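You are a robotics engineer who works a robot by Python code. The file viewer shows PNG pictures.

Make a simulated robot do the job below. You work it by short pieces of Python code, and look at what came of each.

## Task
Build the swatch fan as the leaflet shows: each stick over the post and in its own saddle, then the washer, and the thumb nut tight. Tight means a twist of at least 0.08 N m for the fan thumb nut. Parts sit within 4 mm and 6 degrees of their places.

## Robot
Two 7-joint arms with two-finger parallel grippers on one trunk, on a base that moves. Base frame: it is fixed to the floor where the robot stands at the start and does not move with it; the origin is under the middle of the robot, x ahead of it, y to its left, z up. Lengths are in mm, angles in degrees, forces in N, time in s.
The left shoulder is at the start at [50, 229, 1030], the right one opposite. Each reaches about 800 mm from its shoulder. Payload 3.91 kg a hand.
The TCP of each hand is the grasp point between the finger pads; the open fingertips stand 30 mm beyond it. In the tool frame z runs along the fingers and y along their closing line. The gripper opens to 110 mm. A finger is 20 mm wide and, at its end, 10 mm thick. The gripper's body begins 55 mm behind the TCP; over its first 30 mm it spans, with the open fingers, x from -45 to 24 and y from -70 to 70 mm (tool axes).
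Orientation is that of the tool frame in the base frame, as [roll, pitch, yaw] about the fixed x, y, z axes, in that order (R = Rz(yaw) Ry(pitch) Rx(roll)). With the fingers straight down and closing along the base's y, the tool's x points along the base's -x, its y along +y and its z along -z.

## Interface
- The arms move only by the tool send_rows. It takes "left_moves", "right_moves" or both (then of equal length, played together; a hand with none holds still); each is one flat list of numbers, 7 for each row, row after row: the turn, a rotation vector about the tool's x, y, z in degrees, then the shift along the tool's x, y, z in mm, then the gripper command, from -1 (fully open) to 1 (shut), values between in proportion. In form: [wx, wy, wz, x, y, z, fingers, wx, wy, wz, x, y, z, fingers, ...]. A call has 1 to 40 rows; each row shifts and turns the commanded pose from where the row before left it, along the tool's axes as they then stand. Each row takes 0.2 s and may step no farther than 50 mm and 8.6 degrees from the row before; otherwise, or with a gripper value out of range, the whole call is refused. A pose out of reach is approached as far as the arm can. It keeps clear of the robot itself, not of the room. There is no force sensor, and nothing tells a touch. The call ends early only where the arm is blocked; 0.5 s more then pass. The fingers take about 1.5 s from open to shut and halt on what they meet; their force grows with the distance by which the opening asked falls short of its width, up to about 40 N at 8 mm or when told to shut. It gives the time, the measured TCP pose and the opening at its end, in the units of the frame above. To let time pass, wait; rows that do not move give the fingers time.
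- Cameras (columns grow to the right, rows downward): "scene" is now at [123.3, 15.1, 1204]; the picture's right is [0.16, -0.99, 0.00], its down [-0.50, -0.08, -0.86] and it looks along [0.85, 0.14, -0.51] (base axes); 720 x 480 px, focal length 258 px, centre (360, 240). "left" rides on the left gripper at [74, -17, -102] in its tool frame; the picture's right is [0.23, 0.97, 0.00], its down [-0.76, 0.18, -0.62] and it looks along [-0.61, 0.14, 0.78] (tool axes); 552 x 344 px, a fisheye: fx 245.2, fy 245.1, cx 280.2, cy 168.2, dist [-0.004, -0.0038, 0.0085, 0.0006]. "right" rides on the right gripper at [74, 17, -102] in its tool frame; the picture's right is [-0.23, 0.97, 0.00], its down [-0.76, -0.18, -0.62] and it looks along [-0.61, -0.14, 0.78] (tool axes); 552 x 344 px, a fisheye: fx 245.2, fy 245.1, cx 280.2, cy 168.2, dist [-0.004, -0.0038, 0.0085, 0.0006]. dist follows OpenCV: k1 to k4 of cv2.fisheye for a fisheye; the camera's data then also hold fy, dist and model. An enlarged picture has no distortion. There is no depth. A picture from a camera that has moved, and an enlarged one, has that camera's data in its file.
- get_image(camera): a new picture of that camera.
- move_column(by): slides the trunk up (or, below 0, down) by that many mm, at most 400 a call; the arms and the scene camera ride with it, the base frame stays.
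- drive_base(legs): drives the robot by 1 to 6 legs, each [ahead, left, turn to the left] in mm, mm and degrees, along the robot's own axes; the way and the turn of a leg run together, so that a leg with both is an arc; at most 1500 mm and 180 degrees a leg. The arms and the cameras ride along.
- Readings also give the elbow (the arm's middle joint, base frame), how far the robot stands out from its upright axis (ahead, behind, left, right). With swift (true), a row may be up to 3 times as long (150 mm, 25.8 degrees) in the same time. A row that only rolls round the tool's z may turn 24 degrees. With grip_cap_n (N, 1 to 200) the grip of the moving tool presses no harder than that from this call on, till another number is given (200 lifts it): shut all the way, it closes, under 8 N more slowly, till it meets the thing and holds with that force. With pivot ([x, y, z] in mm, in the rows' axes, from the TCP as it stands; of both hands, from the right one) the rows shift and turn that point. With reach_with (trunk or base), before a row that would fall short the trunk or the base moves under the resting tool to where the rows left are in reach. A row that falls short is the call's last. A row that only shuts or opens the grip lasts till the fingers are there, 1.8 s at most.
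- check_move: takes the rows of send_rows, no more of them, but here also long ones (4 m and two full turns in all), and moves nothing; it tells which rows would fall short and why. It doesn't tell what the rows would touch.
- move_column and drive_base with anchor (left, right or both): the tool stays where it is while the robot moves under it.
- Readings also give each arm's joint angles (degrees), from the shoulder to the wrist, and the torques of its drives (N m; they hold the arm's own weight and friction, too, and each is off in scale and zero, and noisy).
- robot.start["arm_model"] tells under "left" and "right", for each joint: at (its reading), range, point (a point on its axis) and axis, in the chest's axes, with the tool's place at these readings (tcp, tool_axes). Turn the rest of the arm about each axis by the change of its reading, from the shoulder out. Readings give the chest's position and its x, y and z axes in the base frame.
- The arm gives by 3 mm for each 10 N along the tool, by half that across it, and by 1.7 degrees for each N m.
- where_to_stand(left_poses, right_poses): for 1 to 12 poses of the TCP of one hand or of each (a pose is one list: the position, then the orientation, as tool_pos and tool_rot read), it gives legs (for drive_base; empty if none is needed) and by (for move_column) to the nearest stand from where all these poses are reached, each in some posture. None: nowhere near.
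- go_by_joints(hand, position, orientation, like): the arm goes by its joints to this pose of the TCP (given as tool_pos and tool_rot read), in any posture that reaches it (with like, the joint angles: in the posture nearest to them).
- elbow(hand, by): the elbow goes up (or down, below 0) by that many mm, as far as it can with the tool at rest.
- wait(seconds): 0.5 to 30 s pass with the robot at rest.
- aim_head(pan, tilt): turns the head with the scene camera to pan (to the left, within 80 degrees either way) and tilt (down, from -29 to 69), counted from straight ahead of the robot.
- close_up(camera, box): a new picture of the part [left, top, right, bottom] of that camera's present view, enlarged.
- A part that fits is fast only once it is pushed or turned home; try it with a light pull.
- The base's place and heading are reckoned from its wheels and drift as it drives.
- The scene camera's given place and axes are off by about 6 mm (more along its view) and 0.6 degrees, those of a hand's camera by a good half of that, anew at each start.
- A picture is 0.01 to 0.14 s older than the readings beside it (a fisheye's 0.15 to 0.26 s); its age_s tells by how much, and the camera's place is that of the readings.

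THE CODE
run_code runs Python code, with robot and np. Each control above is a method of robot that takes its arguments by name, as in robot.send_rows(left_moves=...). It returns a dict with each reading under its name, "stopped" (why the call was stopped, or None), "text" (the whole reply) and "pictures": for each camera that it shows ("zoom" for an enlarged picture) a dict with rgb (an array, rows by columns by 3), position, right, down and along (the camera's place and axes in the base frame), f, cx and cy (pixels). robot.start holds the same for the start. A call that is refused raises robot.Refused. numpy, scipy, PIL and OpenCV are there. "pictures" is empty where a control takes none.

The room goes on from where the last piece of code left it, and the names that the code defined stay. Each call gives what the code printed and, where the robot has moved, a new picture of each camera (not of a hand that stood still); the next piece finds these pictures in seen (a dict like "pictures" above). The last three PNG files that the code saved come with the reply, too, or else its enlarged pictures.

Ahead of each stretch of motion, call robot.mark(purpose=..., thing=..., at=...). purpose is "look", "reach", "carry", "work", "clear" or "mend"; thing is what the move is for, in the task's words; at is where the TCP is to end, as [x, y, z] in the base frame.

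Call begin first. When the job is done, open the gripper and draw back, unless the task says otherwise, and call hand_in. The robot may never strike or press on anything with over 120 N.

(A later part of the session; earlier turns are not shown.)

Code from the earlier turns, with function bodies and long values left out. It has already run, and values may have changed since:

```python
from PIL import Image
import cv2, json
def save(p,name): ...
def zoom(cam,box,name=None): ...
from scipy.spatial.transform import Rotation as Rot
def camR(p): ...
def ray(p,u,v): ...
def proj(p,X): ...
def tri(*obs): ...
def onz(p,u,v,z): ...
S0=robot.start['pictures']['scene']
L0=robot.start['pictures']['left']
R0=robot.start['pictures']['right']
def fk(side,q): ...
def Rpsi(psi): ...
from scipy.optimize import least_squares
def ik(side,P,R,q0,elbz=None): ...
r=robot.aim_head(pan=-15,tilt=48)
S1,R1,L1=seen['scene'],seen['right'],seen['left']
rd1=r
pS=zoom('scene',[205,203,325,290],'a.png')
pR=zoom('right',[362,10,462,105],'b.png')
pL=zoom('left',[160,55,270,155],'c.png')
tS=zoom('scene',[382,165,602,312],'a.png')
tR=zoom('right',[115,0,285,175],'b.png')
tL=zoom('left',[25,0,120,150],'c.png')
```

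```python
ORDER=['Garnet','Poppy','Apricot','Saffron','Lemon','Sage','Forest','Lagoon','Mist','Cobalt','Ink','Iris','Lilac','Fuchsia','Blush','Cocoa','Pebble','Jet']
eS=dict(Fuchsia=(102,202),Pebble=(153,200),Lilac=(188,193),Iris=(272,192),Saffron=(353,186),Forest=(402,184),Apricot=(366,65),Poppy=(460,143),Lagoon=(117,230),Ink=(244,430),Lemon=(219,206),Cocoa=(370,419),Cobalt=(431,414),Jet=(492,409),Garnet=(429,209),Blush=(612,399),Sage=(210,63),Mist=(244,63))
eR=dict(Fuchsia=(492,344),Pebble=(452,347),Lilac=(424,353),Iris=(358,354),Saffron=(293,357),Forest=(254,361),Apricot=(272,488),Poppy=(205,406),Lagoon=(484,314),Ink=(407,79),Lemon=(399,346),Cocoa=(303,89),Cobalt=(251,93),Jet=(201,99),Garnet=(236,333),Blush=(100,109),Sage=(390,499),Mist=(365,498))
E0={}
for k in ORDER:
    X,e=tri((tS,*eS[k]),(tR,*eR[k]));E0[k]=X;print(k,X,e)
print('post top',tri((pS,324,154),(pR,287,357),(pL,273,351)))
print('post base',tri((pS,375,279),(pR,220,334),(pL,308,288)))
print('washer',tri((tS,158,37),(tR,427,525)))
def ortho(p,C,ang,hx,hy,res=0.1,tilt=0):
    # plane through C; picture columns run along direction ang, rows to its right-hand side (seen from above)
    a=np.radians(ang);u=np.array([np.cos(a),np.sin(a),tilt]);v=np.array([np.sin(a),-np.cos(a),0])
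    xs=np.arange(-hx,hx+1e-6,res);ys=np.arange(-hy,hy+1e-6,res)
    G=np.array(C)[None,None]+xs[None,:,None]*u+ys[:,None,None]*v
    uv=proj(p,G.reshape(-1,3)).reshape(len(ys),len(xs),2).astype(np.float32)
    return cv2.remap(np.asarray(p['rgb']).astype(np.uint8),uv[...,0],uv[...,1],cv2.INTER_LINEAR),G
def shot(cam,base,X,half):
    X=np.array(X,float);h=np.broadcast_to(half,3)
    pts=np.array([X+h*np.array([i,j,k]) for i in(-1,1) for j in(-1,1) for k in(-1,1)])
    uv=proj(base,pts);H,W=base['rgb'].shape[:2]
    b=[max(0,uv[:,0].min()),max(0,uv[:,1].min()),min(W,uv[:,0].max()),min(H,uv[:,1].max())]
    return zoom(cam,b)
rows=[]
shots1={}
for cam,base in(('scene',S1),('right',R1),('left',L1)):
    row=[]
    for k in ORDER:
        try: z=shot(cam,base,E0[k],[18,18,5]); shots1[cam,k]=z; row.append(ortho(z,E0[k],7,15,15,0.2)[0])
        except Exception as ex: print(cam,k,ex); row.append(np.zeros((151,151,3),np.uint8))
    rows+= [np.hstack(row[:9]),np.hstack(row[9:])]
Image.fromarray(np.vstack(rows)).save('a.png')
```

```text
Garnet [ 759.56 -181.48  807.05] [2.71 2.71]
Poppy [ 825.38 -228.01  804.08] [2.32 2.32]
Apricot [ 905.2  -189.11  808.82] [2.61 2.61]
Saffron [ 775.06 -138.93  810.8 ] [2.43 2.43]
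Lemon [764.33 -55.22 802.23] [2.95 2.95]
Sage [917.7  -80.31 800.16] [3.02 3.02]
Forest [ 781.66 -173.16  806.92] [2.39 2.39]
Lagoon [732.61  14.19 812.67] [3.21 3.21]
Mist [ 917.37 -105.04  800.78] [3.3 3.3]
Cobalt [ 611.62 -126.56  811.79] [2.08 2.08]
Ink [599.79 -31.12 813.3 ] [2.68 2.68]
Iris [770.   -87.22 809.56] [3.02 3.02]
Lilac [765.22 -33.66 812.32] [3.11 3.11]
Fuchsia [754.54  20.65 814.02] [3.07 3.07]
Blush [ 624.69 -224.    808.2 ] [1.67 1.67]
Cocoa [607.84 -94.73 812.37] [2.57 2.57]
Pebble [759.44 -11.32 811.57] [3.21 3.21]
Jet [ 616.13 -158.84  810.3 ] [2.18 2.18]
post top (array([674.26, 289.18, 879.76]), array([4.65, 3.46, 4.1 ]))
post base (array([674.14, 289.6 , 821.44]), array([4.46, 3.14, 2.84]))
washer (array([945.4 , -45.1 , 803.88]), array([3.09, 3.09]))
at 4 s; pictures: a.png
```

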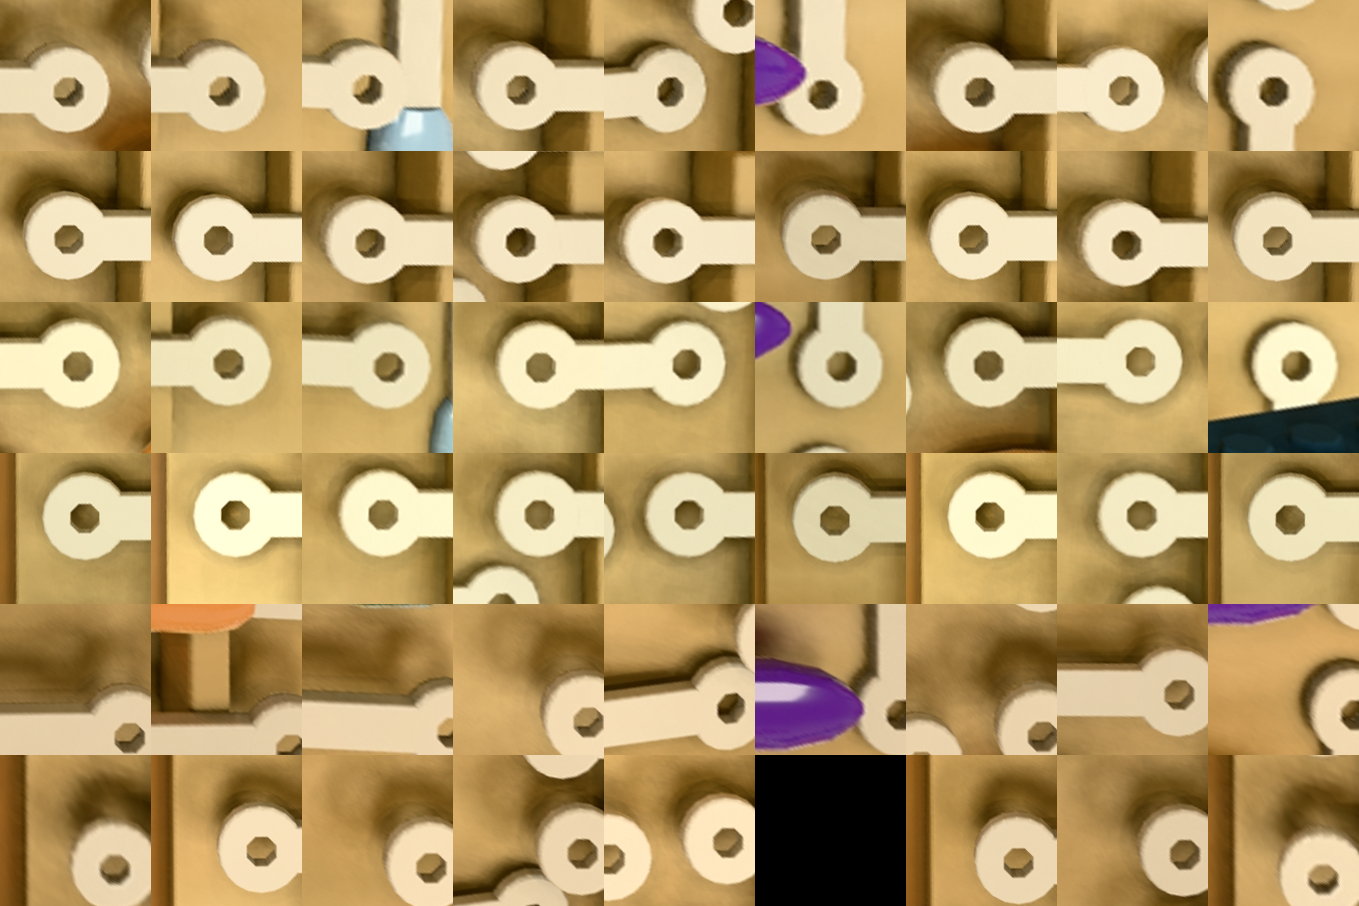

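```python
fa=zoom('right',[150,120,230,200],'a.png')
fb=zoom('right',[345,85,425,165],'b.png')
for z in (fa,fb): print({a:b for a,b in z.items() if a!='rgb'},z['rgb'].shape)
fc=zoom('scene',[465,0,565,85],'c.png')
def toolpose(rd,side='right'):
    return np.array(rd[side+'_tool_pos'],float),Rot.from_euler('xyz',rd[side+'_tool_rot'],degrees=True).as_matrix()
for rd,pic in((robot.start,R0),(rd1,R1)):
    P,R=toolpose(rd); print(R.T@(pic['position']-P)); print((R.T@camR(pic)).T.round(4).tolist())
for rd,pic in((robot.start,L0),(rd1,L1)):
    P,R=toolpose(rd,'left'); print(R.T@(pic['position']-P)); print((R.T@camR(pic)).T.round(4).tolist())
print(rd1['right_tool_pos'],rd1['right_tool_rot'],R1['right'].tolist(),R1['position'].tolist())
```

```text
{'position': array([ 615.4,   46.9, 1229.4]), 'right': array([-0.05,  1.  ,  0.  ]), 'down': array([0.78, 0.04, 0.62]), 'along': array([ 0.62,  0.04, -0.78]), 'f': 1417.3, 'cx': 846.1, 'cy': 330.2, 'age_s': 0.18} (552, 552, 3)
{'position': array([ 615.4,   46.9, 1229.4]), 'right': array([-0.05,  1.  ,  0.  ]), 'down': array([0.78, 0.04, 0.62]), 'along': array([ 0.62,  0.04, -0.78]), 'f': 1271.4, 'cx': -344.4, 'cy': 541.8, 'age_s': 0.18} (552, 552, 3)
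[  74.78   16.78 -103.04]
[[-0.2279, 0.9737, -0.0001], [-0.7609, -0.1781, -0.6239], [-0.6075, -0.1421, 0.7815]]
[ 73.66  16.48 -99.14]
[[-0.2294, 0.9733, -0.0001], [-0.7607, -0.1793, -0.6238], [-0.6072, -0.143, 0.7816]]
[  73.26  -17.52 -101.57]
[[0.2262, 0.9741, 0.0003], [-0.7618, 0.1771, -0.6231], [-0.607, 0.1407, 0.7821]]
[  72.24  -17.17 -101.37]
[[0.2294, 0.9733, 0.0014], [-0.7618, 0.1805, -0.6222], [-0.6058, 0.1417, 0.7829]]
[690.5, 52.0, 1130.1] [179.9, -0.1, -163.6] [-0.0548, 0.9985, 0.0014] [615.4, 46.9, 1229.4]
at 4 s; pictures: a.png, b.png, c.png
```

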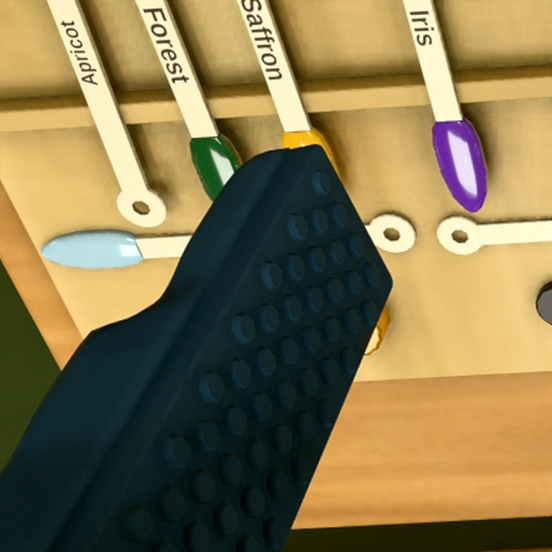

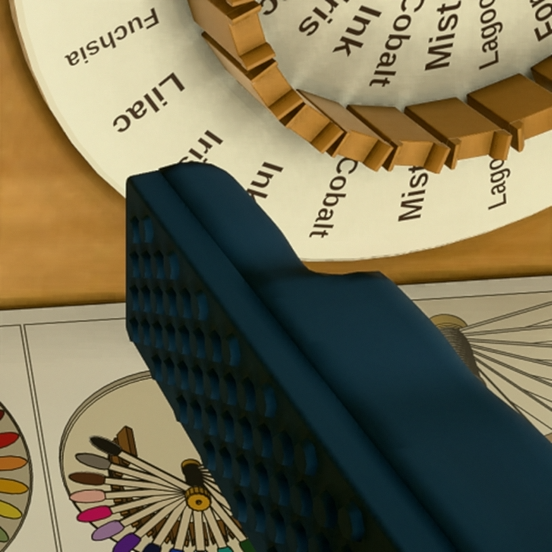

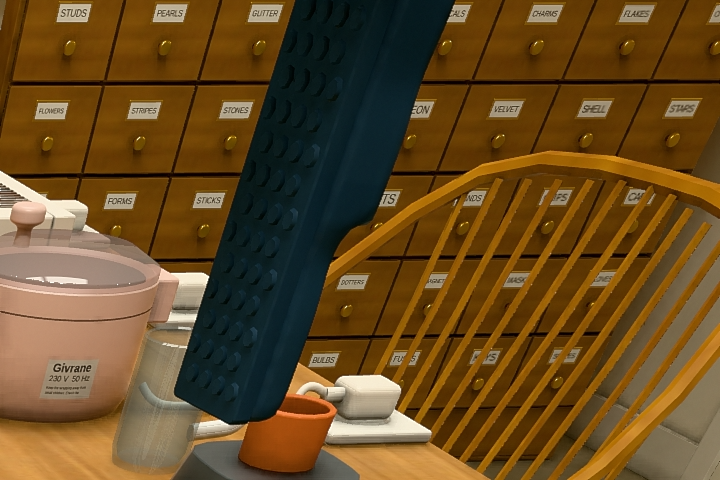

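```python
CT0=np.array([74.,17,-102]); M=np.array([[-0.2287,0.9735,0],[-0.7608,-0.1787,-0.6238],[-0.6073,-0.1425,0.7816]]).T
U,S_,Vt=np.linalg.svd(M);CR0=U@Vt
CT,CR=CT0.copy(),CR0.copy()
def withpose(p,pos,Rm):
    q=dict(p);q['position']=np.array(pos,float);q['right'],q['down'],q['along']=Rm[:,0],Rm[:,1],Rm[:,2];return q
def intool(p): return withpose(p,CT,CR)
for z,u,v in((fa,322,145),(fa,393,281),(fb,127,177),(fb,127,333)): print(onz(intool(z),u,v,30))
from scipy import ndimage as ndi
def hole_in(img,res):
    b=img[...,2].astype(float); b=ndi.gaussian_filter(b,0.15/res)
    top=np.percentile(b,92)
    m=b>0.82*top
    lab,n=ndi.label(~m);best=None
    for i in range(1,n+1):
        mm=lab==i;A=mm.sum()*res*res
        if 15<A<42 and not(mm[0].any() or mm[-1].any() or mm[:,0].any() or mm[:,-1].any()):
            c=ndi.center_of_mass(mm);d=np.hypot(c[0]-b.shape[0]/2,c[1]-b.shape[1]/2)
            if best is None or d<best[0]: best=(d,c,A)
    return best
obs=[]
for (cam,k),z in shots1.items():
    C=E0[k].copy()
    if cam=='left': C=C+np.array([8,-6,0])
    img,G=ortho(z,C,7,14,14,0.1);h=hole_in(img,0.1)
    if h is None: print('none',cam,k);continue
    X=np.array([ndi.map_coordinates(G[...,i],[[h[1][0]],[h[1][1]]],order=1)[0] for i in range(3)])
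    obs.append((cam,k,z,proj(z,X)[0]))
obs+=[('scene','ptop',pS,(324,154)),('right','ptop',pR,(287,357)),('left','ptop',pL,(273,351)),('scene','pbase',pS,(375,279)),('right','pbase',pR,(220,334)),('left','pbase',pL,(308,288))]
names=ORDER+['ptop','pbase'];X0=np.array([E0[k] for k in ORDER]+[[674,289,880],[674,289,821]])
cams=['scene','right','left'];sig=dict(scene=(4,0.4),right=(2.3,0.25),left=(2.3,0.25))
def corr(p,c): return withpose(p,np.array(p['position'])+c[:3],Rot.from_rotvec(np.radians(c[3:])).as_matrix()@camR(p))
flat=['Saffron','Forest','Cobalt','Ink','Iris','Lilac','Fuchsia','Blush','Cocoa','Pebble','Jet']
def fba(x):
    cs=x[:18].reshape(3,6);X=x[18:].reshape(-1,3);e=[]
    for i,c in enumerate(cams): e+=list(cs[i,:3]/sig[c][0])+list(cs[i,3:]/sig[c][1])
    for cam,k,z,uv in obs:
        o,d=ray(corr(z,cs[cams.index(cam)]),*uv);w=X[names.index(k)]-o
        e+=list((w-d*(w@d))/(0.5 if k[0]=='p' else 0.2))
    zs=np.array([X[names.index(k),2] for k in flat]);e+=list((zs-zs.mean())/0.3)
    e+=list((X[-1,:2]-X[-2,:2])/0.3)
    return np.array(e)
s=least_squares(fba,np.r_[np.zeros(18),X0.ravel()],loss='soft_l1');cs1=s.x[:18].reshape(3,6);X1=dict(zip(names,s.x[18:].reshape(-1,3)))
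print(cs1,np.sqrt(np.mean(s.fun[18:]**2)))
for k in names: print(k,X1[k])
```

```text
[  9.26 -56.29  30.  ]
[ -9.45 -56.56  30.  ]
[ 8.89 54.06 30.  ]
[-10.68  53.99  30.  ]
none left Blush
[[ 1.13  8.84  2.97 -0.56  0.07  0.15]
 [ 1.16 -0.49  1.58 -0.11  0.07  0.05]
 [-1.76 -0.76 -5.05  0.11  0.06 -0.18]] 0.19427058914241274
Garnet [ 759.03 -177.9   813.56]
Poppy [ 822.6  -221.5   813.56]
Apricot [ 905.91 -186.09  813.59]
Saffron [ 777.69 -137.33  813.61]
Lemon [765.93 -53.41 804.63]
Sage [919.04 -78.29 803.59]
Forest [ 781.72 -169.26  813.61]
Lagoon [734.65  16.32 813.7 ]
Mist [ 919.52 -103.01  803.59]
Cobalt [ 614.01 -125.67  813.61]
Ink [601.89 -29.85 813.62]
Iris [770.71 -84.76 813.62]
Lilac [767.92 -31.9  813.64]
Fuchsia [757.46  22.32 813.65]
Blush [ 626.18 -221.5   813.59]
Cocoa [609.96 -93.73 813.62]
Pebble [761.49  -9.62 813.65]
Jet [ 618.07 -157.63  813.59]
ptop [672.38 290.84 880.36]
pbase [672.38 290.9  822.44]
at 4 s; pictures: none, as the robot has not moved
```

```python
cS=lambda p:corr(p,cs1[0]);cRr=lambda p:corr(p,cs1[1]);cL=lambda p:corr(p,cs1[2])
POST=X1['ptop'].copy()
print('G of Garnet inner', tri((cS(pS),250,364),(cL(pL),412,268)), 'J', tri((cS(pS),556,366),(cL(pL),221,158)))
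ims=[]
for z in (cS(pS),cRr(pR),cL(pL)):
    ims.append(ortho(z,[POST[0],POST[1],812],0,110,110,0.35)[0])
Image.fromarray(np.hstack(ims)).save('a.png')
# tray mosaic from the right camera
C=np.array([775,-105,813.6]);acc=None
tilesR=[]
for a in (-130,-45,40,130):
    for l in (-100,0,100):
        X=C+a*np.array([.994,.112,0])+l*np.array([-.112,.994,0]); tilesR.append(shot('right',R1,X,[62,65,3]))
def mosaic(tiles,C,ang,hx,hy,res):
    acc=None
    for t in tiles:
        im,G=ortho(t,C,ang,hx,hy,res);uv=proj(t,G.reshape(-1,3)).reshape(*G.shape[:2],2);H,W=t['rgb'].shape[:2]
        w=np.clip(np.minimum(np.minimum(uv[...,0],W-1-uv[...,0]),np.minimum(uv[...,1],H-1-uv[...,1])),0,None)
        if acc is None: acc=im.copy();best=w
        else: m=w>best;acc[m]=im[m];best=np.maximum(best,w)
    return acc,G
mos,Gm=mosaic([cRr(t) for t in tilesR],C,6.5,195,160,0.33);Image.fromarray(mos).save('b.png')
sad=[zoom('scene',b) for b in ([212,225,252,290],[235,205,295,240],[285,210,325,280])]
Image.fromarray(np.hstack([sad[0]['rgb'],sad[2]['rgb']])).save('c.png')
```

```text
G of Garnet inner (array([646.49, 326.37, 810.56]), array([0.02, 0.02])) J (array([653.29, 236.02, 796.55]), array([5.31, 5.31]))
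at 4 s; pictures: a.png, b.png, c.png
```

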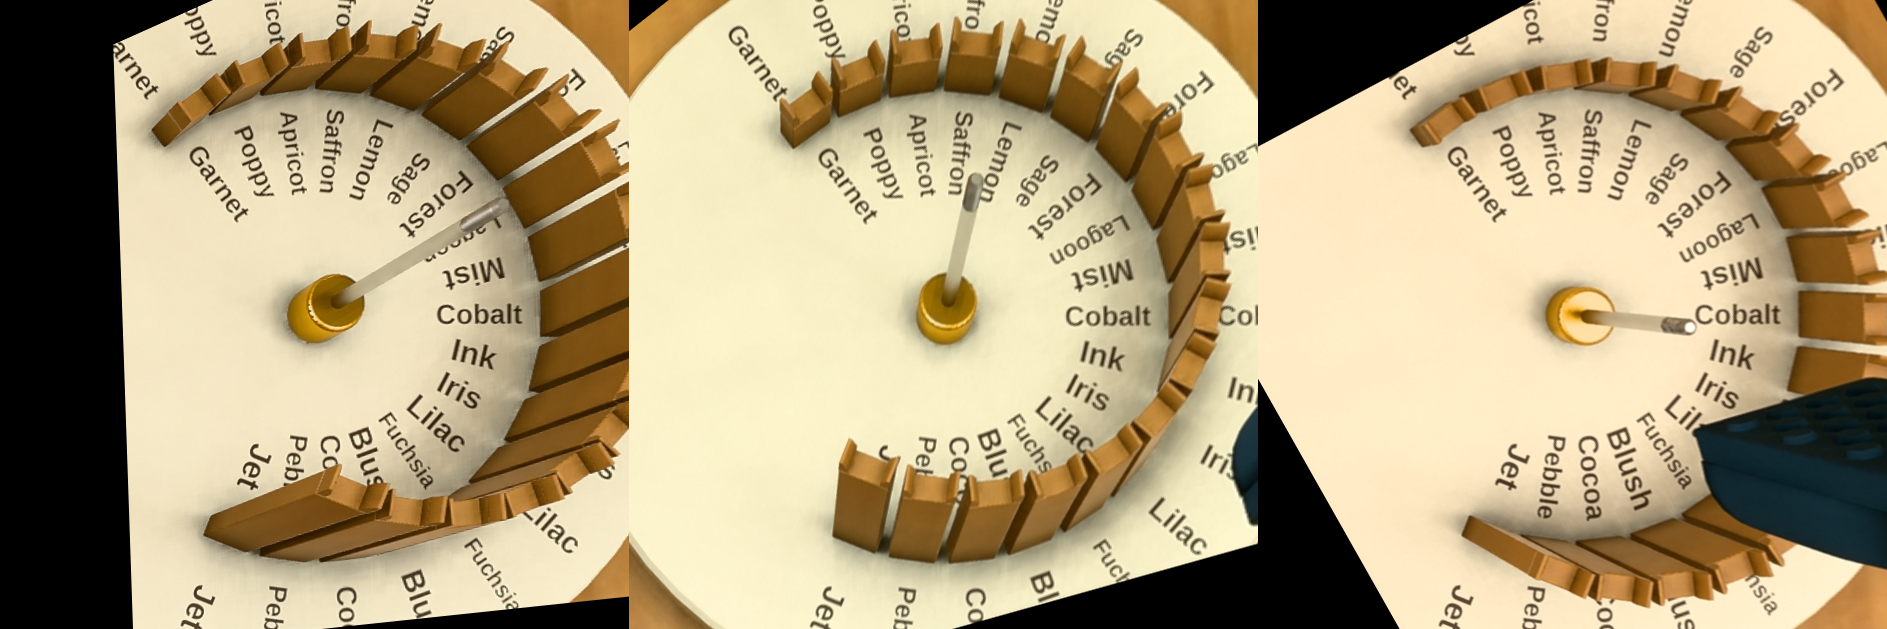

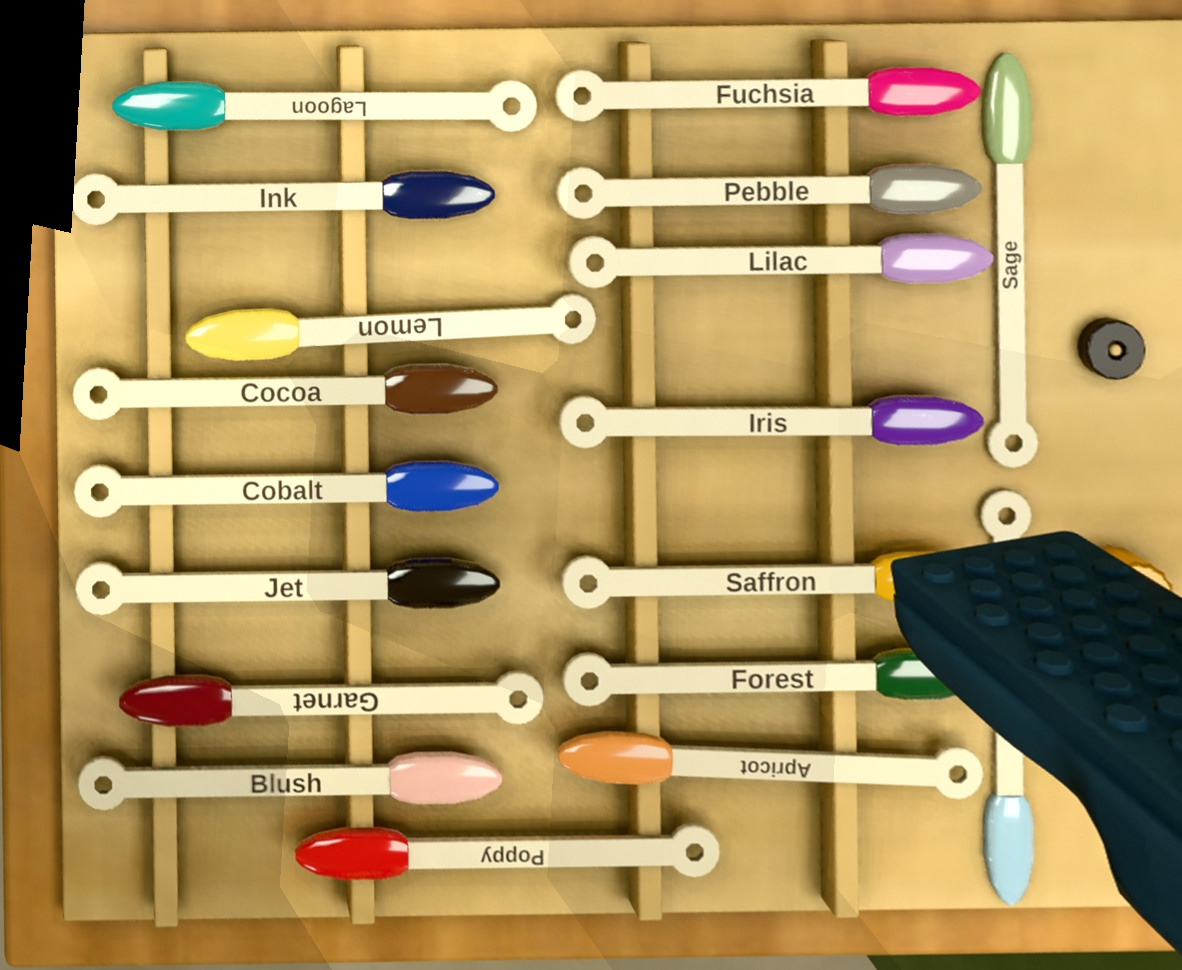

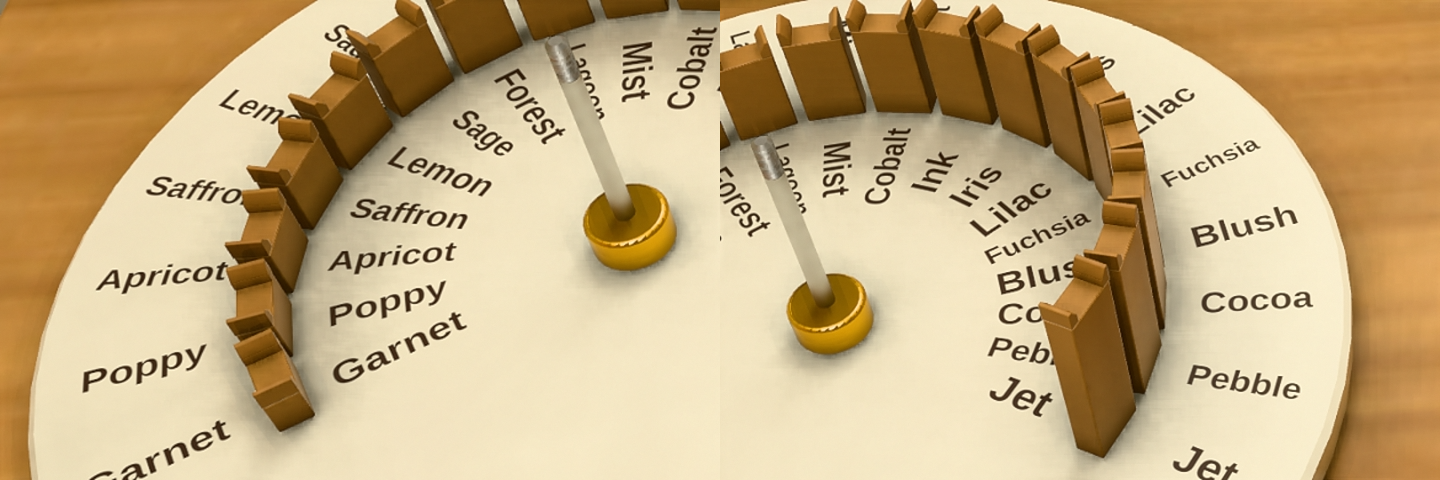

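```python
D0=np.diag([-1.,1,-1])
def Rq(q): return Rot.from_euler('ZYX',[q[3],q[4],q[5]],degrees=True).as_matrix()@D0
def q_of(rd,side,near=None):
    P,R=toolpose(rd,side);a=Rot.from_matrix(R@D0).as_euler('ZYX',degrees=True)
    if near is not None: a[0]+=360*np.round((near-a[0])/360)
    return np.r_[P,a]
def gcmd(w): return float(np.clip(1-2*w/110.,-1,1))
CMD={s:q_of(rd1,s) for s in('left','right')};GR={'left':-1.,'right':-1.}
WS=np.array([1,1,1,4.9,4.9,4.9])
def plan(q0,keys,acc=12.,v0=0,v1=0):
    # keys: (q, blend radius at its end, speed in mm per row)
    pts=[np.array(q0,float)*WS]+[np.array(k[0],float)*WS for k in keys];dense=[pts[0]];vs=[keys[0][2]];cur=pts[0]
    for i,k in enumerate(keys):
        a,b=pts[i],pts[i+1];L=np.linalg.norm(b-a)
        if L<1e-6: continue
        last=i==len(keys)-1
        if not last:
            c=pts[i+2];L2=np.linalg.norm(c-b);r1=min(k[1],np.linalg.norm(b-cur));r2=min(k[1]*1.5,L2/2)
        e=b if last else b-(b-a)/L*r1
        n=max(1,int(np.linalg.norm(e-cur)/0.25))
        for t in np.linspace(0,1,n+1)[1:]: dense.append(cur+(e-cur)*t);vs.append(k[2])
        cur=e
        if not last and r1>0 and L2>1e-6:
            f=b+(c-b)/L2*r2;n=max(2,int((r1+r2)/0.25));vb=min(max(k[2],keys[i+1][2]),max(4,np.sqrt(acc*r1*1.5)))
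            for t in np.linspace(0,1,n+1)[1:]: dense.append((1-t)**2*e+2*t*(1-t)*b+t*t*f);vs.append(vb)
            cur=f
    Dn=np.array(dense);ds=np.linalg.norm(np.diff(Dn,axis=0),axis=1);v=np.array(vs,float);v[0]=v0;v[-1]=v1
    if len(v)==2: return np.array([Dn[-1]/WS])
    for i in range(1,len(v)): v[i]=min(v[i],np.sqrt(v[i-1]**2+2*acc*ds[i-1]))
    for i in range(len(v)-2,-1,-1): v[i]=min(v[i],np.sqrt(v[i+1]**2+2*acc*ds[i]))
    T=np.r_[0,np.cumsum(2*ds/np.maximum(v[1:]+v[:-1],1e-6))];N=max(1,int(np.ceil(T[-1])))
    ts=np.linspace(0,T[-1],N+1)[1:]
    return np.array([np.interp(ts,T,Dn[:,j]) for j in range(6)]).T/WS
def torows(q0,Q,g):
    g=np.broadcast_to(g,len(Q));out=[];p=np.array(q0[:3],float);R=Rq(q0)
    for q,gg in zip(Q,g):
        R2=Rq(q);out+=[*np.degrees(Rot.from_matrix(R.T@R2).as_rotvec()),*(R.T@(q[:3]-p)),gg];p=np.array(q[:3]);R=R2
    return [round(float(x),5) for x in out]
print('counter',onz(S0,0,470,0),onz(S0,150,330,0),onz(S0,0,185,900))
chestP=np.array(rd1['chest position']);chestR=np.array(rd1['chest axes']).T
def ikb(side,q,q0,elbz=None):
    j,e,el=ik(side,chestR.T@(q[:3]-chestP),chestR.T@Rq(q),q0,None if elbz is None else elbz-chestP[2]);return j,e,chestR@el+chestP
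qL=np.array([680,520,935,-88,-48,0.]);print(Rq(qL))
for ez in(950,1030,1100): print(ikb('left',qL,[90,40,-90,80,100,-90,-90],ez))
Q=plan(CMD['left'],[([620,500,1080,-40,-15,0],80,40),(qL,0,40)]);print(len(Q))
print(robot.check_move(left_moves=torows(CMD['left'],Q,-1))['text'])
qG=np.array([723.3,-182.2,925,186.8,0,0])
for ez in(1040,1100,1150):
    j,e,el=ikb('right',qG,[95,55,-98,115,90,-90,-130],ez);print(j,e,el)
```

```text
counter [ 292.95 1375.49    0.  ] [ 933.89 1371.57    0.  ] [ 809.7  1444.31  900.  ]
[[-0.02  1.    0.03]
 [ 0.67  0.03 -0.74]
 [-0.74 -0.   -0.67]]
(array([  64.93,   45.56,  -35.97,   68.25,  110.29, -110.78,  -75.96]), np.float64(3.828692481786532e-11), array([402.83, 600.58, 950.  ]))
(array([ 88.93,  54.93, -82.03,  68.25, 135.03, -95.22, -86.13]), np.float64(1.1903323616352233e-13), array([ 378.53,  623.92, 1030.  ]))
(array([ 112.71,   51.68, -123.36,   68.24,  156.66,  -86.79,  -98.52]), np.float64(1.4263912798863338e-09), array([ 380.52,  614.64, 1100.  ]))
21
every row is in reach
[  99.48   85.94  -83.43  117.     98.05 -103.92 -138.31] 8.153193543023382e-12 [ 515.89 -386.47 1040.  ]
[ 353.37  102.43 -344.66  116.99  104.87  -91.87 -140.78] 6.903303879509291e-13 [ 501.28 -384.31 1100.  ]
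[ 358.91  112.47 -356.55  116.99  111.14  -81.9  -144.02] 1.0471128440263636e-11 [ 491.88 -370.85 1150.  ]
at 4 s; pictures: scene
```

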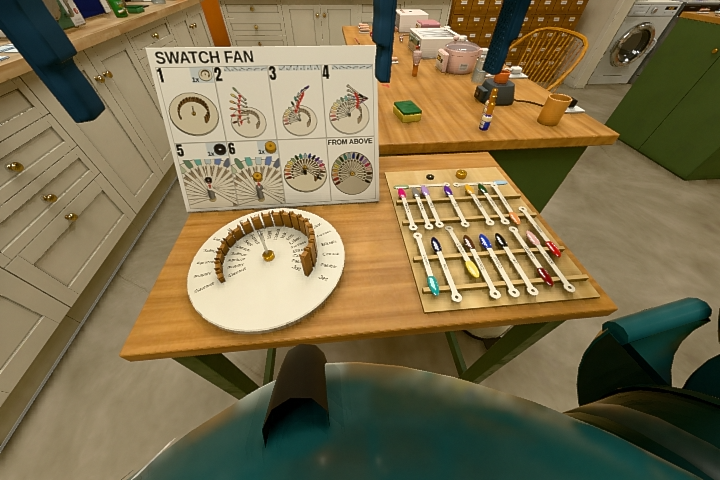

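```python
chestP_old=chestP.copy();chestP=chestP+[0,0,100]
mos_tip=dict(Lagoon=(113,105),Ink=(494,195),Lemon=(187,338),Cocoa=(497,388),Cobalt=(498,486),Jet=(499,583),Garnet=(120,701),Blush=(501,778),Poppy=(296,854),Fuchsia=(979,91),Pebble=(980,188),Lilac=(993,258),Iris=(983,420),Saffron=(874,580),Forest=(877,677),Apricot=(559,757),Sage=(1007,53),Mist=(1010,903))
PSI={};
for k in ORDER:
    T=Gm[mos_tip[k][1],mos_tip[k][0]].copy()
    o=cRr(R1)['position'];zt_={'Sage':803.6,'Mist':803.6,'Lemon':821.5}.get(k,813.6);T=o+(T-o)*(zt_-o[2])/(T[2]-o[2])
    d=T-X1[k];a=np.degrees(np.arctan2(d[1],d[0]));PSI[k]=a+360 if a<-120 else a
    print(k,round(PSI[k],1),round(np.linalg.norm(d),1))
GD={k:45. for k in ORDER};GD.update(Garnet=36,Lagoon=36,Apricot=56,Lemon=22,Sage=36,Poppy=50)
TH={k:126.2-14*i for i,k in enumerate(ORDER)}
def uv_(a): return np.array([np.cos(np.radians(a)),np.sin(np.radians(a)),0.])
for i,k in enumerate(ORDER):
    p=X1[k]+GD[k]*uv_(PSI[k]);p2=POST+GD[k]*uv_(TH[k])
    a=ikb('right',np.r_[p[:2],840,PSI[k],0,0],[70,55,-70,105,80,-90,40-PSI[k]],1040)
    b=ikb('right',np.r_[p2[:2],915,TH[k],0,0],[70,0,-70,80,80,-90,90-TH[k]],1080)
    print(k,a[0].round(0),b[0].round(0),round(a[1]+b[1],1))
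j0=np.array(rd1['right_joint angles']);j1=ikb('right',qG,[70,55,-70,105,80,-90,-140],1070)[0];print(j1)
A=fk('right',j0)[0];B=fk('right',j1)[0]
for t in np.linspace(0,1,9):
    p=fk('right',j0+(j1-j0)*t)[0];s_=np.clip((p-A)@(B-A)/((B-A)@(B-A)),0,1);print(chestR@p+chestP,np.linalg.norm(p-A-s_*(B-A)).round())
```

```text
Garnet 186.8 131.3
Poppy 186.8 131.4
Apricot 184.1 131.5
Saffron 7.1 94.4
Lemon 187.2 131.4
Sage 97.4 131.7
Forest 7.2 95.0
Lagoon 186.4 131.4
Mist -83.0 131.0
Cobalt 7.3 131.6
Ink 7.1 131.5
Iris 6.8 131.4
Lilac 7.1 131.5
Fuchsia 7.1 131.1
Blush 7.4 131.4
Cocoa 7.4 131.7
Pebble 7.2 131.0
Jet 7.4 131.6
Garnet [   3.   74.  -12.  116.   71.  -89. -142.] [ 80.  -4. -83.  79.  79. -96. -29.] 0.0
Poppy [  12.   73.  -17.  102.   73.  -89. -154.] [ 80.  -7. -82.  73.  78. -96. -17.] 0.0
Apricot [  49.   64.  -51.   84.   73.  -89. -153.] [ 80.  -9. -81.  68.  77. -96.  -6.] 0.0
Saffron [ 51.  62. -56.  94.  73. -89.  36.] [ 80.  -7. -81.  69.  77. -96.   7.] 0.0
Lemon [  53.   61.  -65.  113.   72.  -89. -123.] [ 80.  -2. -82.  76.  78. -96.  22.] 0.0
Sage [ 67.  39. -67.  64.  71. -89. -60.] [ 80.  -4. -81.  71.  77. -96.  33.] 0.0
Forest [ 47.  65. -51.  92.  73. -89.  31.] [ 80.  -4. -80.  68.  77. -96.  44.] 0.0
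Lagoon [  62.   53.  -77.  119.   71.  -89. -106.] [ 80.  -1. -81.  72.  77. -96.  60.] 0.0
Mist [ 63.  48. -60.  61.  70. -89. 108.] [ 80.  -0. -80.  71.  77. -96.  72.] 0.0
Cobalt [  8.  74. -24. 131.  68. -90.  55.] [ 80.   2. -81.  73.  78. -96.  87.] 0.0
Ink [ 54.  62. -72. 132.  68. -90.  76.] [ 80.   4. -81.  77.  78. -96. 101.] 0.0
Iris [ 57.  58. -64.  96.  73. -89.  44.] [ 80.   6. -81.  80.  79. -96. 117.] 0.0
Lilac [ 62.  51. -70.  95.  73. -89.  51.] [ 80.   8. -82.  83.  79. -95. 132.] 0.0
Fuchsia [ 66.  44. -75.  94.  73. -89.  57.] [ 80.   9. -82.  87.  80. -95. 148.] 0.0
Blush [ 144.  110. -155.  125.   70.  -89.   33.] [ 80.  10. -83.  89.  80. -95. 164.] 0.0
Cocoa [ 28.  72. -45. 132.  68. -90.  62.] [ 80.  11. -83.  92.  80. -95. 180.] 0.0
Pebble [ 64.  48. -72.  96.  73. -89.  54.] [ 80.  10. -83.  94.  81. -95. 197.] 0.0
Jet [-11.  74.  -3. 130.  68. -89.  48.] [ 80.  10. -84.  95.  81. -95. 212.] 0.0
[  10.49   78.22   -6.62  119.23   81.79  -99.16 -140.07]
[ 691.02   50.8  1230.17] 0.0
[ 655.15  122.97 1226.12] 81.0
[ 658.64  150.58 1283.5 ] 118.0
[ 730.13  127.78 1333.47] 135.0
[ 836.2    69.16 1316.36] 170.0
[ 914.84   -2.92 1222.23] 223.0
[ 919.9   -71.11 1089.32] 213.0
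[ 845.24 -129.62  975.1 ] 128.0
[ 723.28 -182.19  925.  ] 0.0
at 4 s; pictures: none, as the robot has not moved
```

```python
LOG=[]
def brief(r,side='right'):
    print('t',r['clock'],'stop',r['stopped'],'| read',q_of(r,side,CMD[side][3]),'cmd',CMD[side],'w',r[side+'_width'],'| j',r[side+'_joint angles'],'elbow',r[side+'_elbow'],'chest',r['chest position'])
def send(side,Q,g=None,quiet=False,**kw):
    global RD
    if g is None: g=GR[side]
    g=np.broadcast_to(g,len(Q))
    for i in range(0,len(Q),40):
        r=robot.send_rows(**{side+'_moves':torows(CMD[side],Q[i:i+40],g[i:i+40])},**kw)
        CMD[side]=np.array(Q[i:i+40][-1],float);GR[side]=float(g[i:i+40][-1]);RD=r
        LOG.append((side,CMD[side].copy(),q_of(r,side,CMD[side][3]),r[side+'_joint angles'],r['chest position']))
        if r['stopped']: print(r['text']);raise RuntimeError('stopped: '+str(r['stopped']))
    if not quiet: brief(r,side)
    return r
robot.mark(purpose='reach',thing='Garnet stick',at=[723,-182,925])
r=robot.move_column(by=100);print(r['text'])
for s in CMD: CMD[s]=q_of(r,s)
robot.mark(purpose='clear',thing='left hand away from the plate',at=[680,520,935])
Q=plan(CMD['left'],[([630,510,1120,-45,-18,0],100,40),(qL,0,40)])
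c=robot.check_move(left_moves=torows(CMD['left'],Q,-1))['text'];print(len(Q),c)
if c.startswith('every'): r=send('left',Q);print(r['text'],r['pictures'].keys())
```

```text
clock: 5.4
left_tool_pos: [528.6, 350.9, 1243.1]
left_tool_rot: [-180.0, 0.1, -163.4]
left_width: 110.1
left_joint angles: [131.0, 41.7, -79.2, 104.3, 133.1, -115.4, 76.1]
left_joint torques: [8.56, -2.38, 4.04, -3.12, 0.07, -0.04, -0.01]
left_elbow: [381.0, 570.6, 1289.6]
right_tool_pos: [690.9, 51.5, 1227.5]
right_tool_rot: [179.9, -0.1, -163.6]
right_width: 109.8
right_joint angles: [125.5, 37.7, -82.3, 94.0, -57.0, 115.3, -114.0]
right_joint torques: [10.42, -1.94, 5.22, -2.12, 0.17, 0.07, -0.07]
right_elbow: [637.3, -213.6, 1279.8]
trunk travel left (down, up): [-350.0, 153.0]
robot x, y, heading: [277.5, 102.7, 16.4]
stands out: [427.0, 295.0, 485.0, 468.0]
chest position: [276.0, 104.1, 1128.0]
chest axes: [[0.9593, 0.2823, -0.0001], [-0.2823, 0.9593, 0.0], [0.0001, 0.0, 1.0]]
head pan, tilt: [-15.0, 47.9]
21 every row is in reach
t 9.8 stop None | read [680.1 518.4 933.6 -88.1 -48.1  -0.2] cmd [680. 520. 935. -88. -48.   0.] w 110.1 | j [78.8, 54.1, -85.3, 66.9, 133.9, -87.0, -96.0] elbow [379.8, 623.6, 1098.4] chest [277.6, 103.6, 1132.2]
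clock: 9.8
left_tool_pos: [680.1, 518.4, 933.6]
left_tool_rot: [-179.8, 48.1, 91.9]
left_width: 110.1
left_joint angles: [78.8, 54.1, -85.3, 66.9, 133.9, -87.0, -96.0]
left_joint torques: [12.23, 1.99, 5.7, 0.87, 0.66, -0.06, 0.05]
left_elbow: [379.8, 623.6, 1098.4]
right_tool_pos: [690.5, 52.4, 1230.0]
right_tool_rot: [179.9, -0.1, -163.6]
right_width: 109.8
right_joint angles: [125.2, 38.0, -82.4, 94.7, -57.2, 114.9, -113.9]
right_joint torques: [10.52, -2.15, 5.12, -2.55, 0.04, 0.01, -0.05]
right_elbow: [637.5, -212.0, 1282.6]
left joints allow a turn about the tool's z of: [80.0, -280.0]
trunk travel left (down, up): [-350.0, 153.0]
robot x, y, heading: [277.4, 102.7, 16.4]
stands out: [586.0, 295.0, 529.0, 469.0]
chest position: [277.6, 103.6, 1132.2]
chest axes: [[0.9593, 0.2824, 0.0], [-0.2824, 0.9593, -0.0001], [-0.0001, 0.0, 1.0]]
head pan, tilt: [-15.0, 47.9] dict_keys([])
at 10 s; pictures: scene, right, left
```

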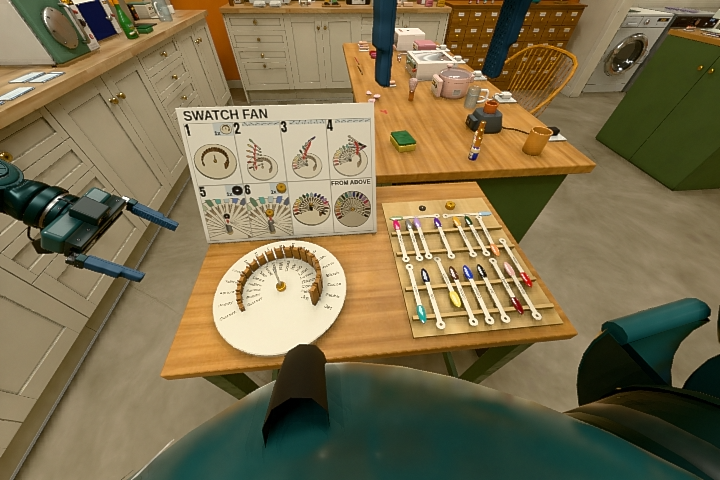

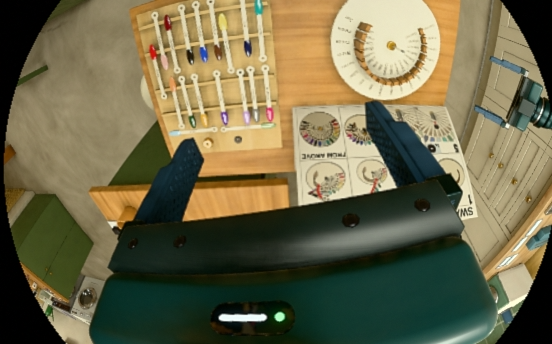

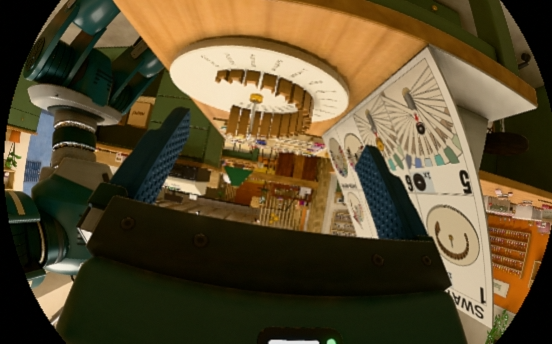

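```python
S2,R2,L2=seen['scene'],seen['right'],seen['left'];rd2=r
def eye_obs(cam,base,keys,cor=None,half=14):
    out={}
    b=cor(base) if cor else base
    for k in keys:
        uv=proj(b,X1[k])[0];H,W=base['rgb'].shape[:2]
        if not(8<uv[0]<W-8 and 8<uv[1]<H-8): continue
        try: z=shot(cam,b,X1[k],[half+4,half+4,4])
        except Exception as ex: continue
        zz=cor(z) if cor else z
        img,G=ortho(zz,X1[k],7,half,half,0.1);h=hole_in(img,0.1)
        if h is None: continue
        X=np.array([ndi.map_coordinates(G[...,i],[[h[1][0]],[h[1][1]]],order=1)[0] for i in range(3)])
        u,v=proj(zz,X)[0];out[k]=np.array([(u-z['cx'])/z['f'],(v-z['cy'])/z['f']])
    return out
def nrm(z,uv): return np.array([(uv[0]-z['cx'])/z['f'],(uv[1]-z['cy'])/z['f']])
VIEWS=[]
for cam,b,rd in(('scene',S1,rd1),('right',R1,rd1),('left',L1,rd1)):
    VIEWS.append(dict(cam=cam,pic={k:v for k,v in b.items() if k!='rgb'},rd=rd,obs={k:nrm(z,uv) for c,k,z,uv in obs if c==cam}))
for cam,b,cor in(('scene',S2,cS),('right',R2,cRr)):
    o=eye_obs(cam,b,ORDER,cor);print(cam,len(o));VIEWS.append(dict(cam=cam,pic={k:v for k,v in b.items() if k!='rgb'},rd=rd2,obs=o))
def rot180(z): return np.ascontiguousarray(np.asarray(z['rgb'])[::-1,::-1])
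pL2=shot('left',L2,[POST[0],POST[1],850],[30,10,42]);save(pL2,'a.png')
pL3=shot('left',L2,[POST[0],POST[1],876],[8,2,10]);save(pL3,'b.png');print(pL2['f'],pL3['f'])
nR=shot('right',R2,[950,-85,806],[30,60,10]);save(nR,'c.png')
```

```text
scene 18
right 14
1952.0 2059.2
at 10 s; pictures: a.png, b.png, c.png
```

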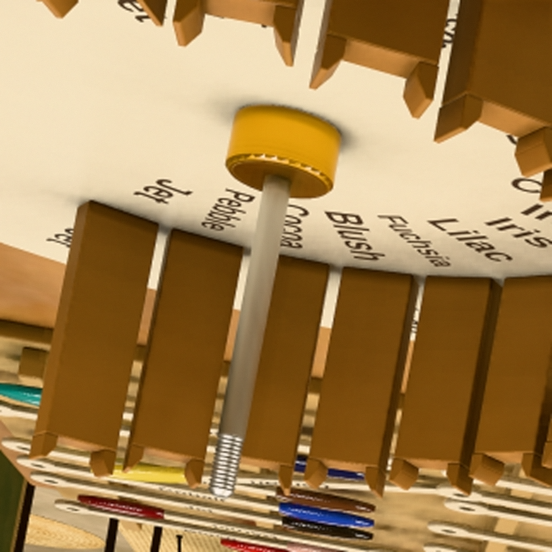

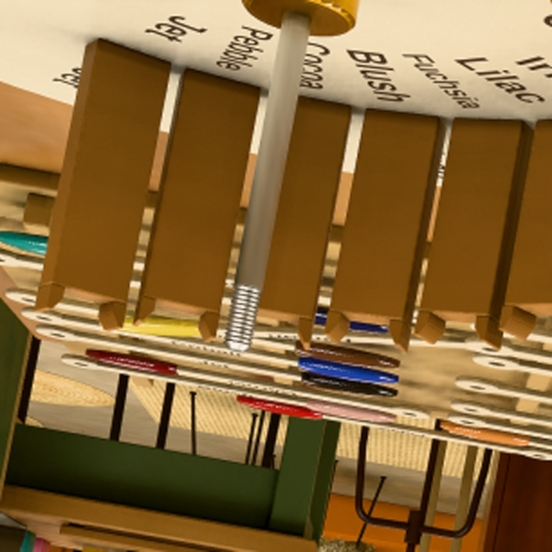

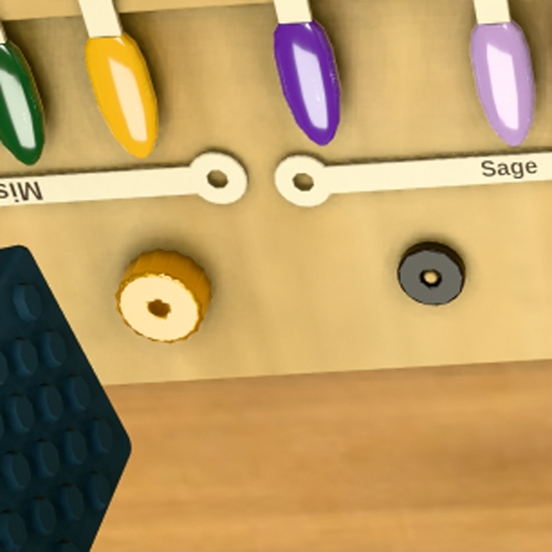

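```python
def rpy(q): return [float(x) for x in Rot.from_matrix(Rq(q)).as_euler('xyz',degrees=True)]
pG=X1['Garnet']+36*uv_(PSI['Garnet']);qG=np.array([pG[0],pG[1],920,PSI['Garnet'],0,0])
robot.mark(purpose='reach',thing='Garnet stick',at=[float(pG[0]),float(pG[1]),840])
try:
    r=robot.go_by_joints(hand='right',position=[float(x) for x in qG[:3]],orientation=rpy(qG),like=[25,74,-28,119,78,-100,-140])
    CMD['right']=qG.copy();RD=r;print(r['text']);brief(r)
except robot.Refused as e: print('refused',e)
```

```text
clock: 14.9
left_tool_pos: [680.1, 518.3, 934.0]
left_tool_rot: [-179.8, 48.0, 92.0]
left_width: 110.1
left_joint angles: [80.3, 54.3, -86.5, 67.4, 134.6, -87.0, -95.5]
left_joint torques: [12.04, 1.77, 5.62, 0.73, 0.69, -0.03, -0.02]
left_elbow: [378.7, 621.6, 1094.9]
right_tool_pos: [723.4, -182.6, 921.3]
right_tool_rot: [-179.8, 0.3, 6.6]
right_width: 109.8
right_joint angles: [26.0, 85.7, -26.8, 118.9, 86.4, -91.2, -139.5]
right_joint torques: [6.42, 8.33, 6.19, 0.77, 0.07, -0.06, -0.04]
right_elbow: [504.7, -389.3, 1105.7]
trunk travel left (down, up): [-350.0, 153.0]
robot x, y, heading: [277.4, 102.7, 16.4]
stands out: [586.0, 295.0, 529.0, 601.0]
chest position: [277.2, 103.9, 1126.6]
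chest axes: [[0.9593, 0.2824, 0.0001], [-0.2824, 0.9593, 0.0], [-0.0001, 0.0, 1.0]]
head pan, tilt: [-15.0, 47.9]
t 14.9 stop None | read [ 723.4 -182.6  921.3  186.6   -0.3   -0.2] cmd [ 723.28 -182.17  920.    186.81    0.      0.  ] w 109.8 | j [26.0, 85.7, -26.8, 118.9, 86.4, -91.2, -139.5] elbow [504.7, -389.3, 1105.7] chest [277.2, 103.9, 1126.6]
at 15 s; pictures: scene, right
```

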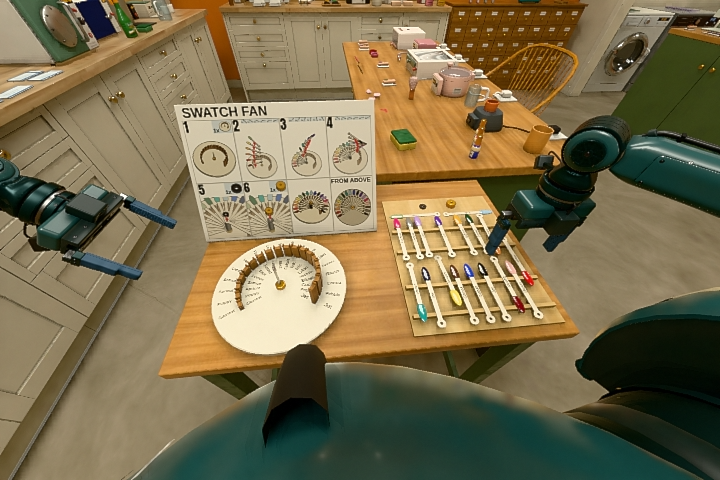

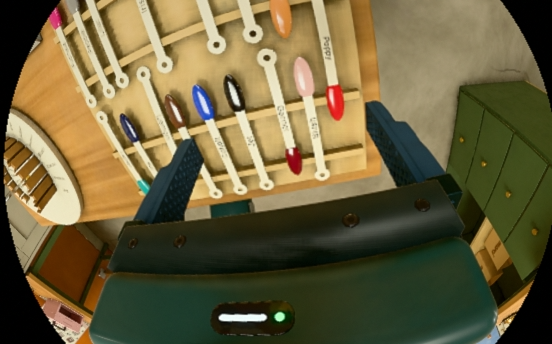

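```python
def worldcam(p,q): 
    R=Rq(q);return withpose(p,np.array(q[:3])+R@CT,R@CR)
R3=seen['right'];rd3=r
q3=q_of(r,'right',186)
o=eye_obs('right',R3,ORDER,lambda p:worldcam(p,q3));print(len(o),o.keys())
VIEWS.append(dict(cam='right',pic={k:v for k,v in R3.items() if k!='rgb'},rd=rd3,obs=o))
FING=[(nrm(fa,(322,145)),1,-1,109.8),(nrm(fa,(393,281)),-1,-1,109.8),(nrm(fb,(127,177)),1,1,109.8),(nrm(fb,(127,333)),-1,1,109.8)]
def ba(verbose=True):
    global CT,CR,X1,VP,MOUNT
    nv=len(VIEWS);pn=[k for k in X1];Xi=np.array([X1[k] for k in pn])
    def unpack(x): return x[:18].reshape(3,6),x[18:20],x[20:20+6*nv].reshape(nv,6),x[20+6*nv:].reshape(-1,3)
    def vpose(v,m,d):
        Rn=camR(v['pic']);return v['pic']['position']+d[:3]+Rn@m[:3],Rot.from_rotvec(np.radians(d[3:])).as_matrix()@Rn@Rot.from_rotvec(np.radians(m[3:])).as_matrix()
    def f(x):
        ms,fg,ds,X=unpack(x);e=[]
        for i,c in enumerate(cams): e+=[ms[i,:3]/(5 if i==0 else 2.5),ms[i,3:]/sig[c][1]]
        for v,d in zip(VIEWS,ds):
            m=ms[cams.index(v['cam'])];p,Rm=vpose(v,m,d)
            e+=[d[:3]/1.0,d[3:]/0.1]
            if v['cam']=='right':
                P,R=toolpose(v['rd']);e+=[(v['pic']['position']+d[:3]-(P+R@CT0))/1.0]
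            ks=list(v['obs']);c=(X[[pn.index(k) for k in ks]]-p)@Rm;n=np.array([[*v['obs'][k],1] for k in ks]);n/=np.linalg.norm(n,axis=1)[:,None]
            w=np.array([3 if k[0]=='p' else 1 for k in ks])[:,None]
            e+=[(np.cross(c/np.linalg.norm(c,axis=1)[:,None],n)/0.0003/w).ravel()]
        ct=CT0+CR0@ms[1,:3];cr=CR0@Rot.from_rotvec(np.radians(ms[1,3:])).as_matrix()
        for n,sx,sy,w in FING:
            d=cr@np.r_[n,1];P=ct+d*(30-ct[2])/d[2];e+=[(P[:2]-[sx*(9.6+fg[0]),sy*(w/2+fg[1])])/0.25]
        e+=[fg/0.5]
        zs=X[[pn.index(k) for k in flat],2];e+=[(zs-zs.mean())/0.1,(X[pn.index('ptop'),:2]-X[pn.index('pbase'),:2])/0.3]
        return np.concatenate(e)
    s=least_squares(f,np.r_[np.zeros(20+6*nv),Xi.ravel()],loss='soft_l1');ms,fg,ds,X=unpack(s.x)
    CT=CT0+CR0@ms[1,:3];CR=CR0@Rot.from_rotvec(np.radians(ms[1,3:])).as_matrix();X1=dict(zip(pn,X));MOUNT=ms
    VP=[vpose(v,ms[cams.index(v['cam'])],d) for v,d in zip(VIEWS,ds)]
    if verbose: print('mounts\n',ms,'\nfing',fg,'\nview offsets\n',ds,'\nCT',CT,'rms',np.sqrt(np.mean(s.fun**2)))
def q_from_cam(p,Rm,near):
    R=Rm@CR.T;a=Rot.from_matrix(R@D0).as_euler('ZYX',degrees=True);a[0]+=360*np.round((near-a[0])/360);return np.r_[p-R@CT,a]
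ba()
for k in X1: print(k,X1[k])
print('tool by vision',q_from_cam(*VP[-1],186),'cmd',CMD['right'])
```

```text
13 dict_keys(['Garnet', 'Saffron', 'Lemon', 'Forest', 'Lagoon', 'Cobalt', 'Iris', 'Lilac', 'Fuchsia', 'Blush', 'Cocoa', 'Pebble', 'Jet'])
mounts
 [[-9.17 -2.12 -3.02 -0.1   0.26 -0.58]
 [ 1.05  0.   -0.87  0.22  0.03 -0.24]
 [ 1.07 -5.95  0.85  0.02  0.04  0.1 ]] 
fing [0.02 0.47] 
view offsets
 [[-0.09  0.1   0.04 -0.01  0.    0.  ]
 [-0.55 -0.14  1.46 -0.02 -0.07 -0.04]
 [-0.27  0.03 -0.35  0.01  0.01 -0.01]
 [ 0.07  0.08  0.09 -0.01  0.01  0.  ]
 [ 0.02  0.79  1.22 -0.    0.01 -0.04]
 [ 0.57  1.26  2.07 -0.02 -0.39  0.03]] 
CT [  74.28   18.15 -102.68] rms 0.40937074081071256
Garnet [ 756.11 -175.72  815.77]
Poppy [ 819.51 -219.03  815.77]
Apricot [ 902.37 -183.56  815.79]
Saffron [ 774.61 -135.3   815.8 ]
Lemon [762.67 -51.72 806.88]
Sage [915.16 -76.17 805.82]
Forest [ 778.7  -167.11  815.81]
Lagoon [731.4   17.65 815.87]
Mist [ 915.69 -100.79  805.82]
Cobalt [ 611.55 -124.01  815.84]
Ink [599.29 -28.6  815.83]
Iris [767.52 -82.94 815.81]
Lilac [764.65 -30.29 815.81]
Fuchsia [754.06  23.69 815.85]
Blush [ 623.88 -219.43  815.84]
Cocoa [607.44 -92.21 815.85]
Pebble [758.17  -8.1  815.84]
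Jet [ 615.66 -155.83  815.84]
ptop [668.89 290.95 882.14]
pbase [668.89 291.04 824.35]
tool by vision [ 724.44 -183.07  919.73  186.68    0.2    -0.08] cmd [ 723.28 -182.17  920.    186.81    0.      0.  ]
at 15 s; pictures: 158_zoom.png, 159_zoom.png, 160_zoom.png
```

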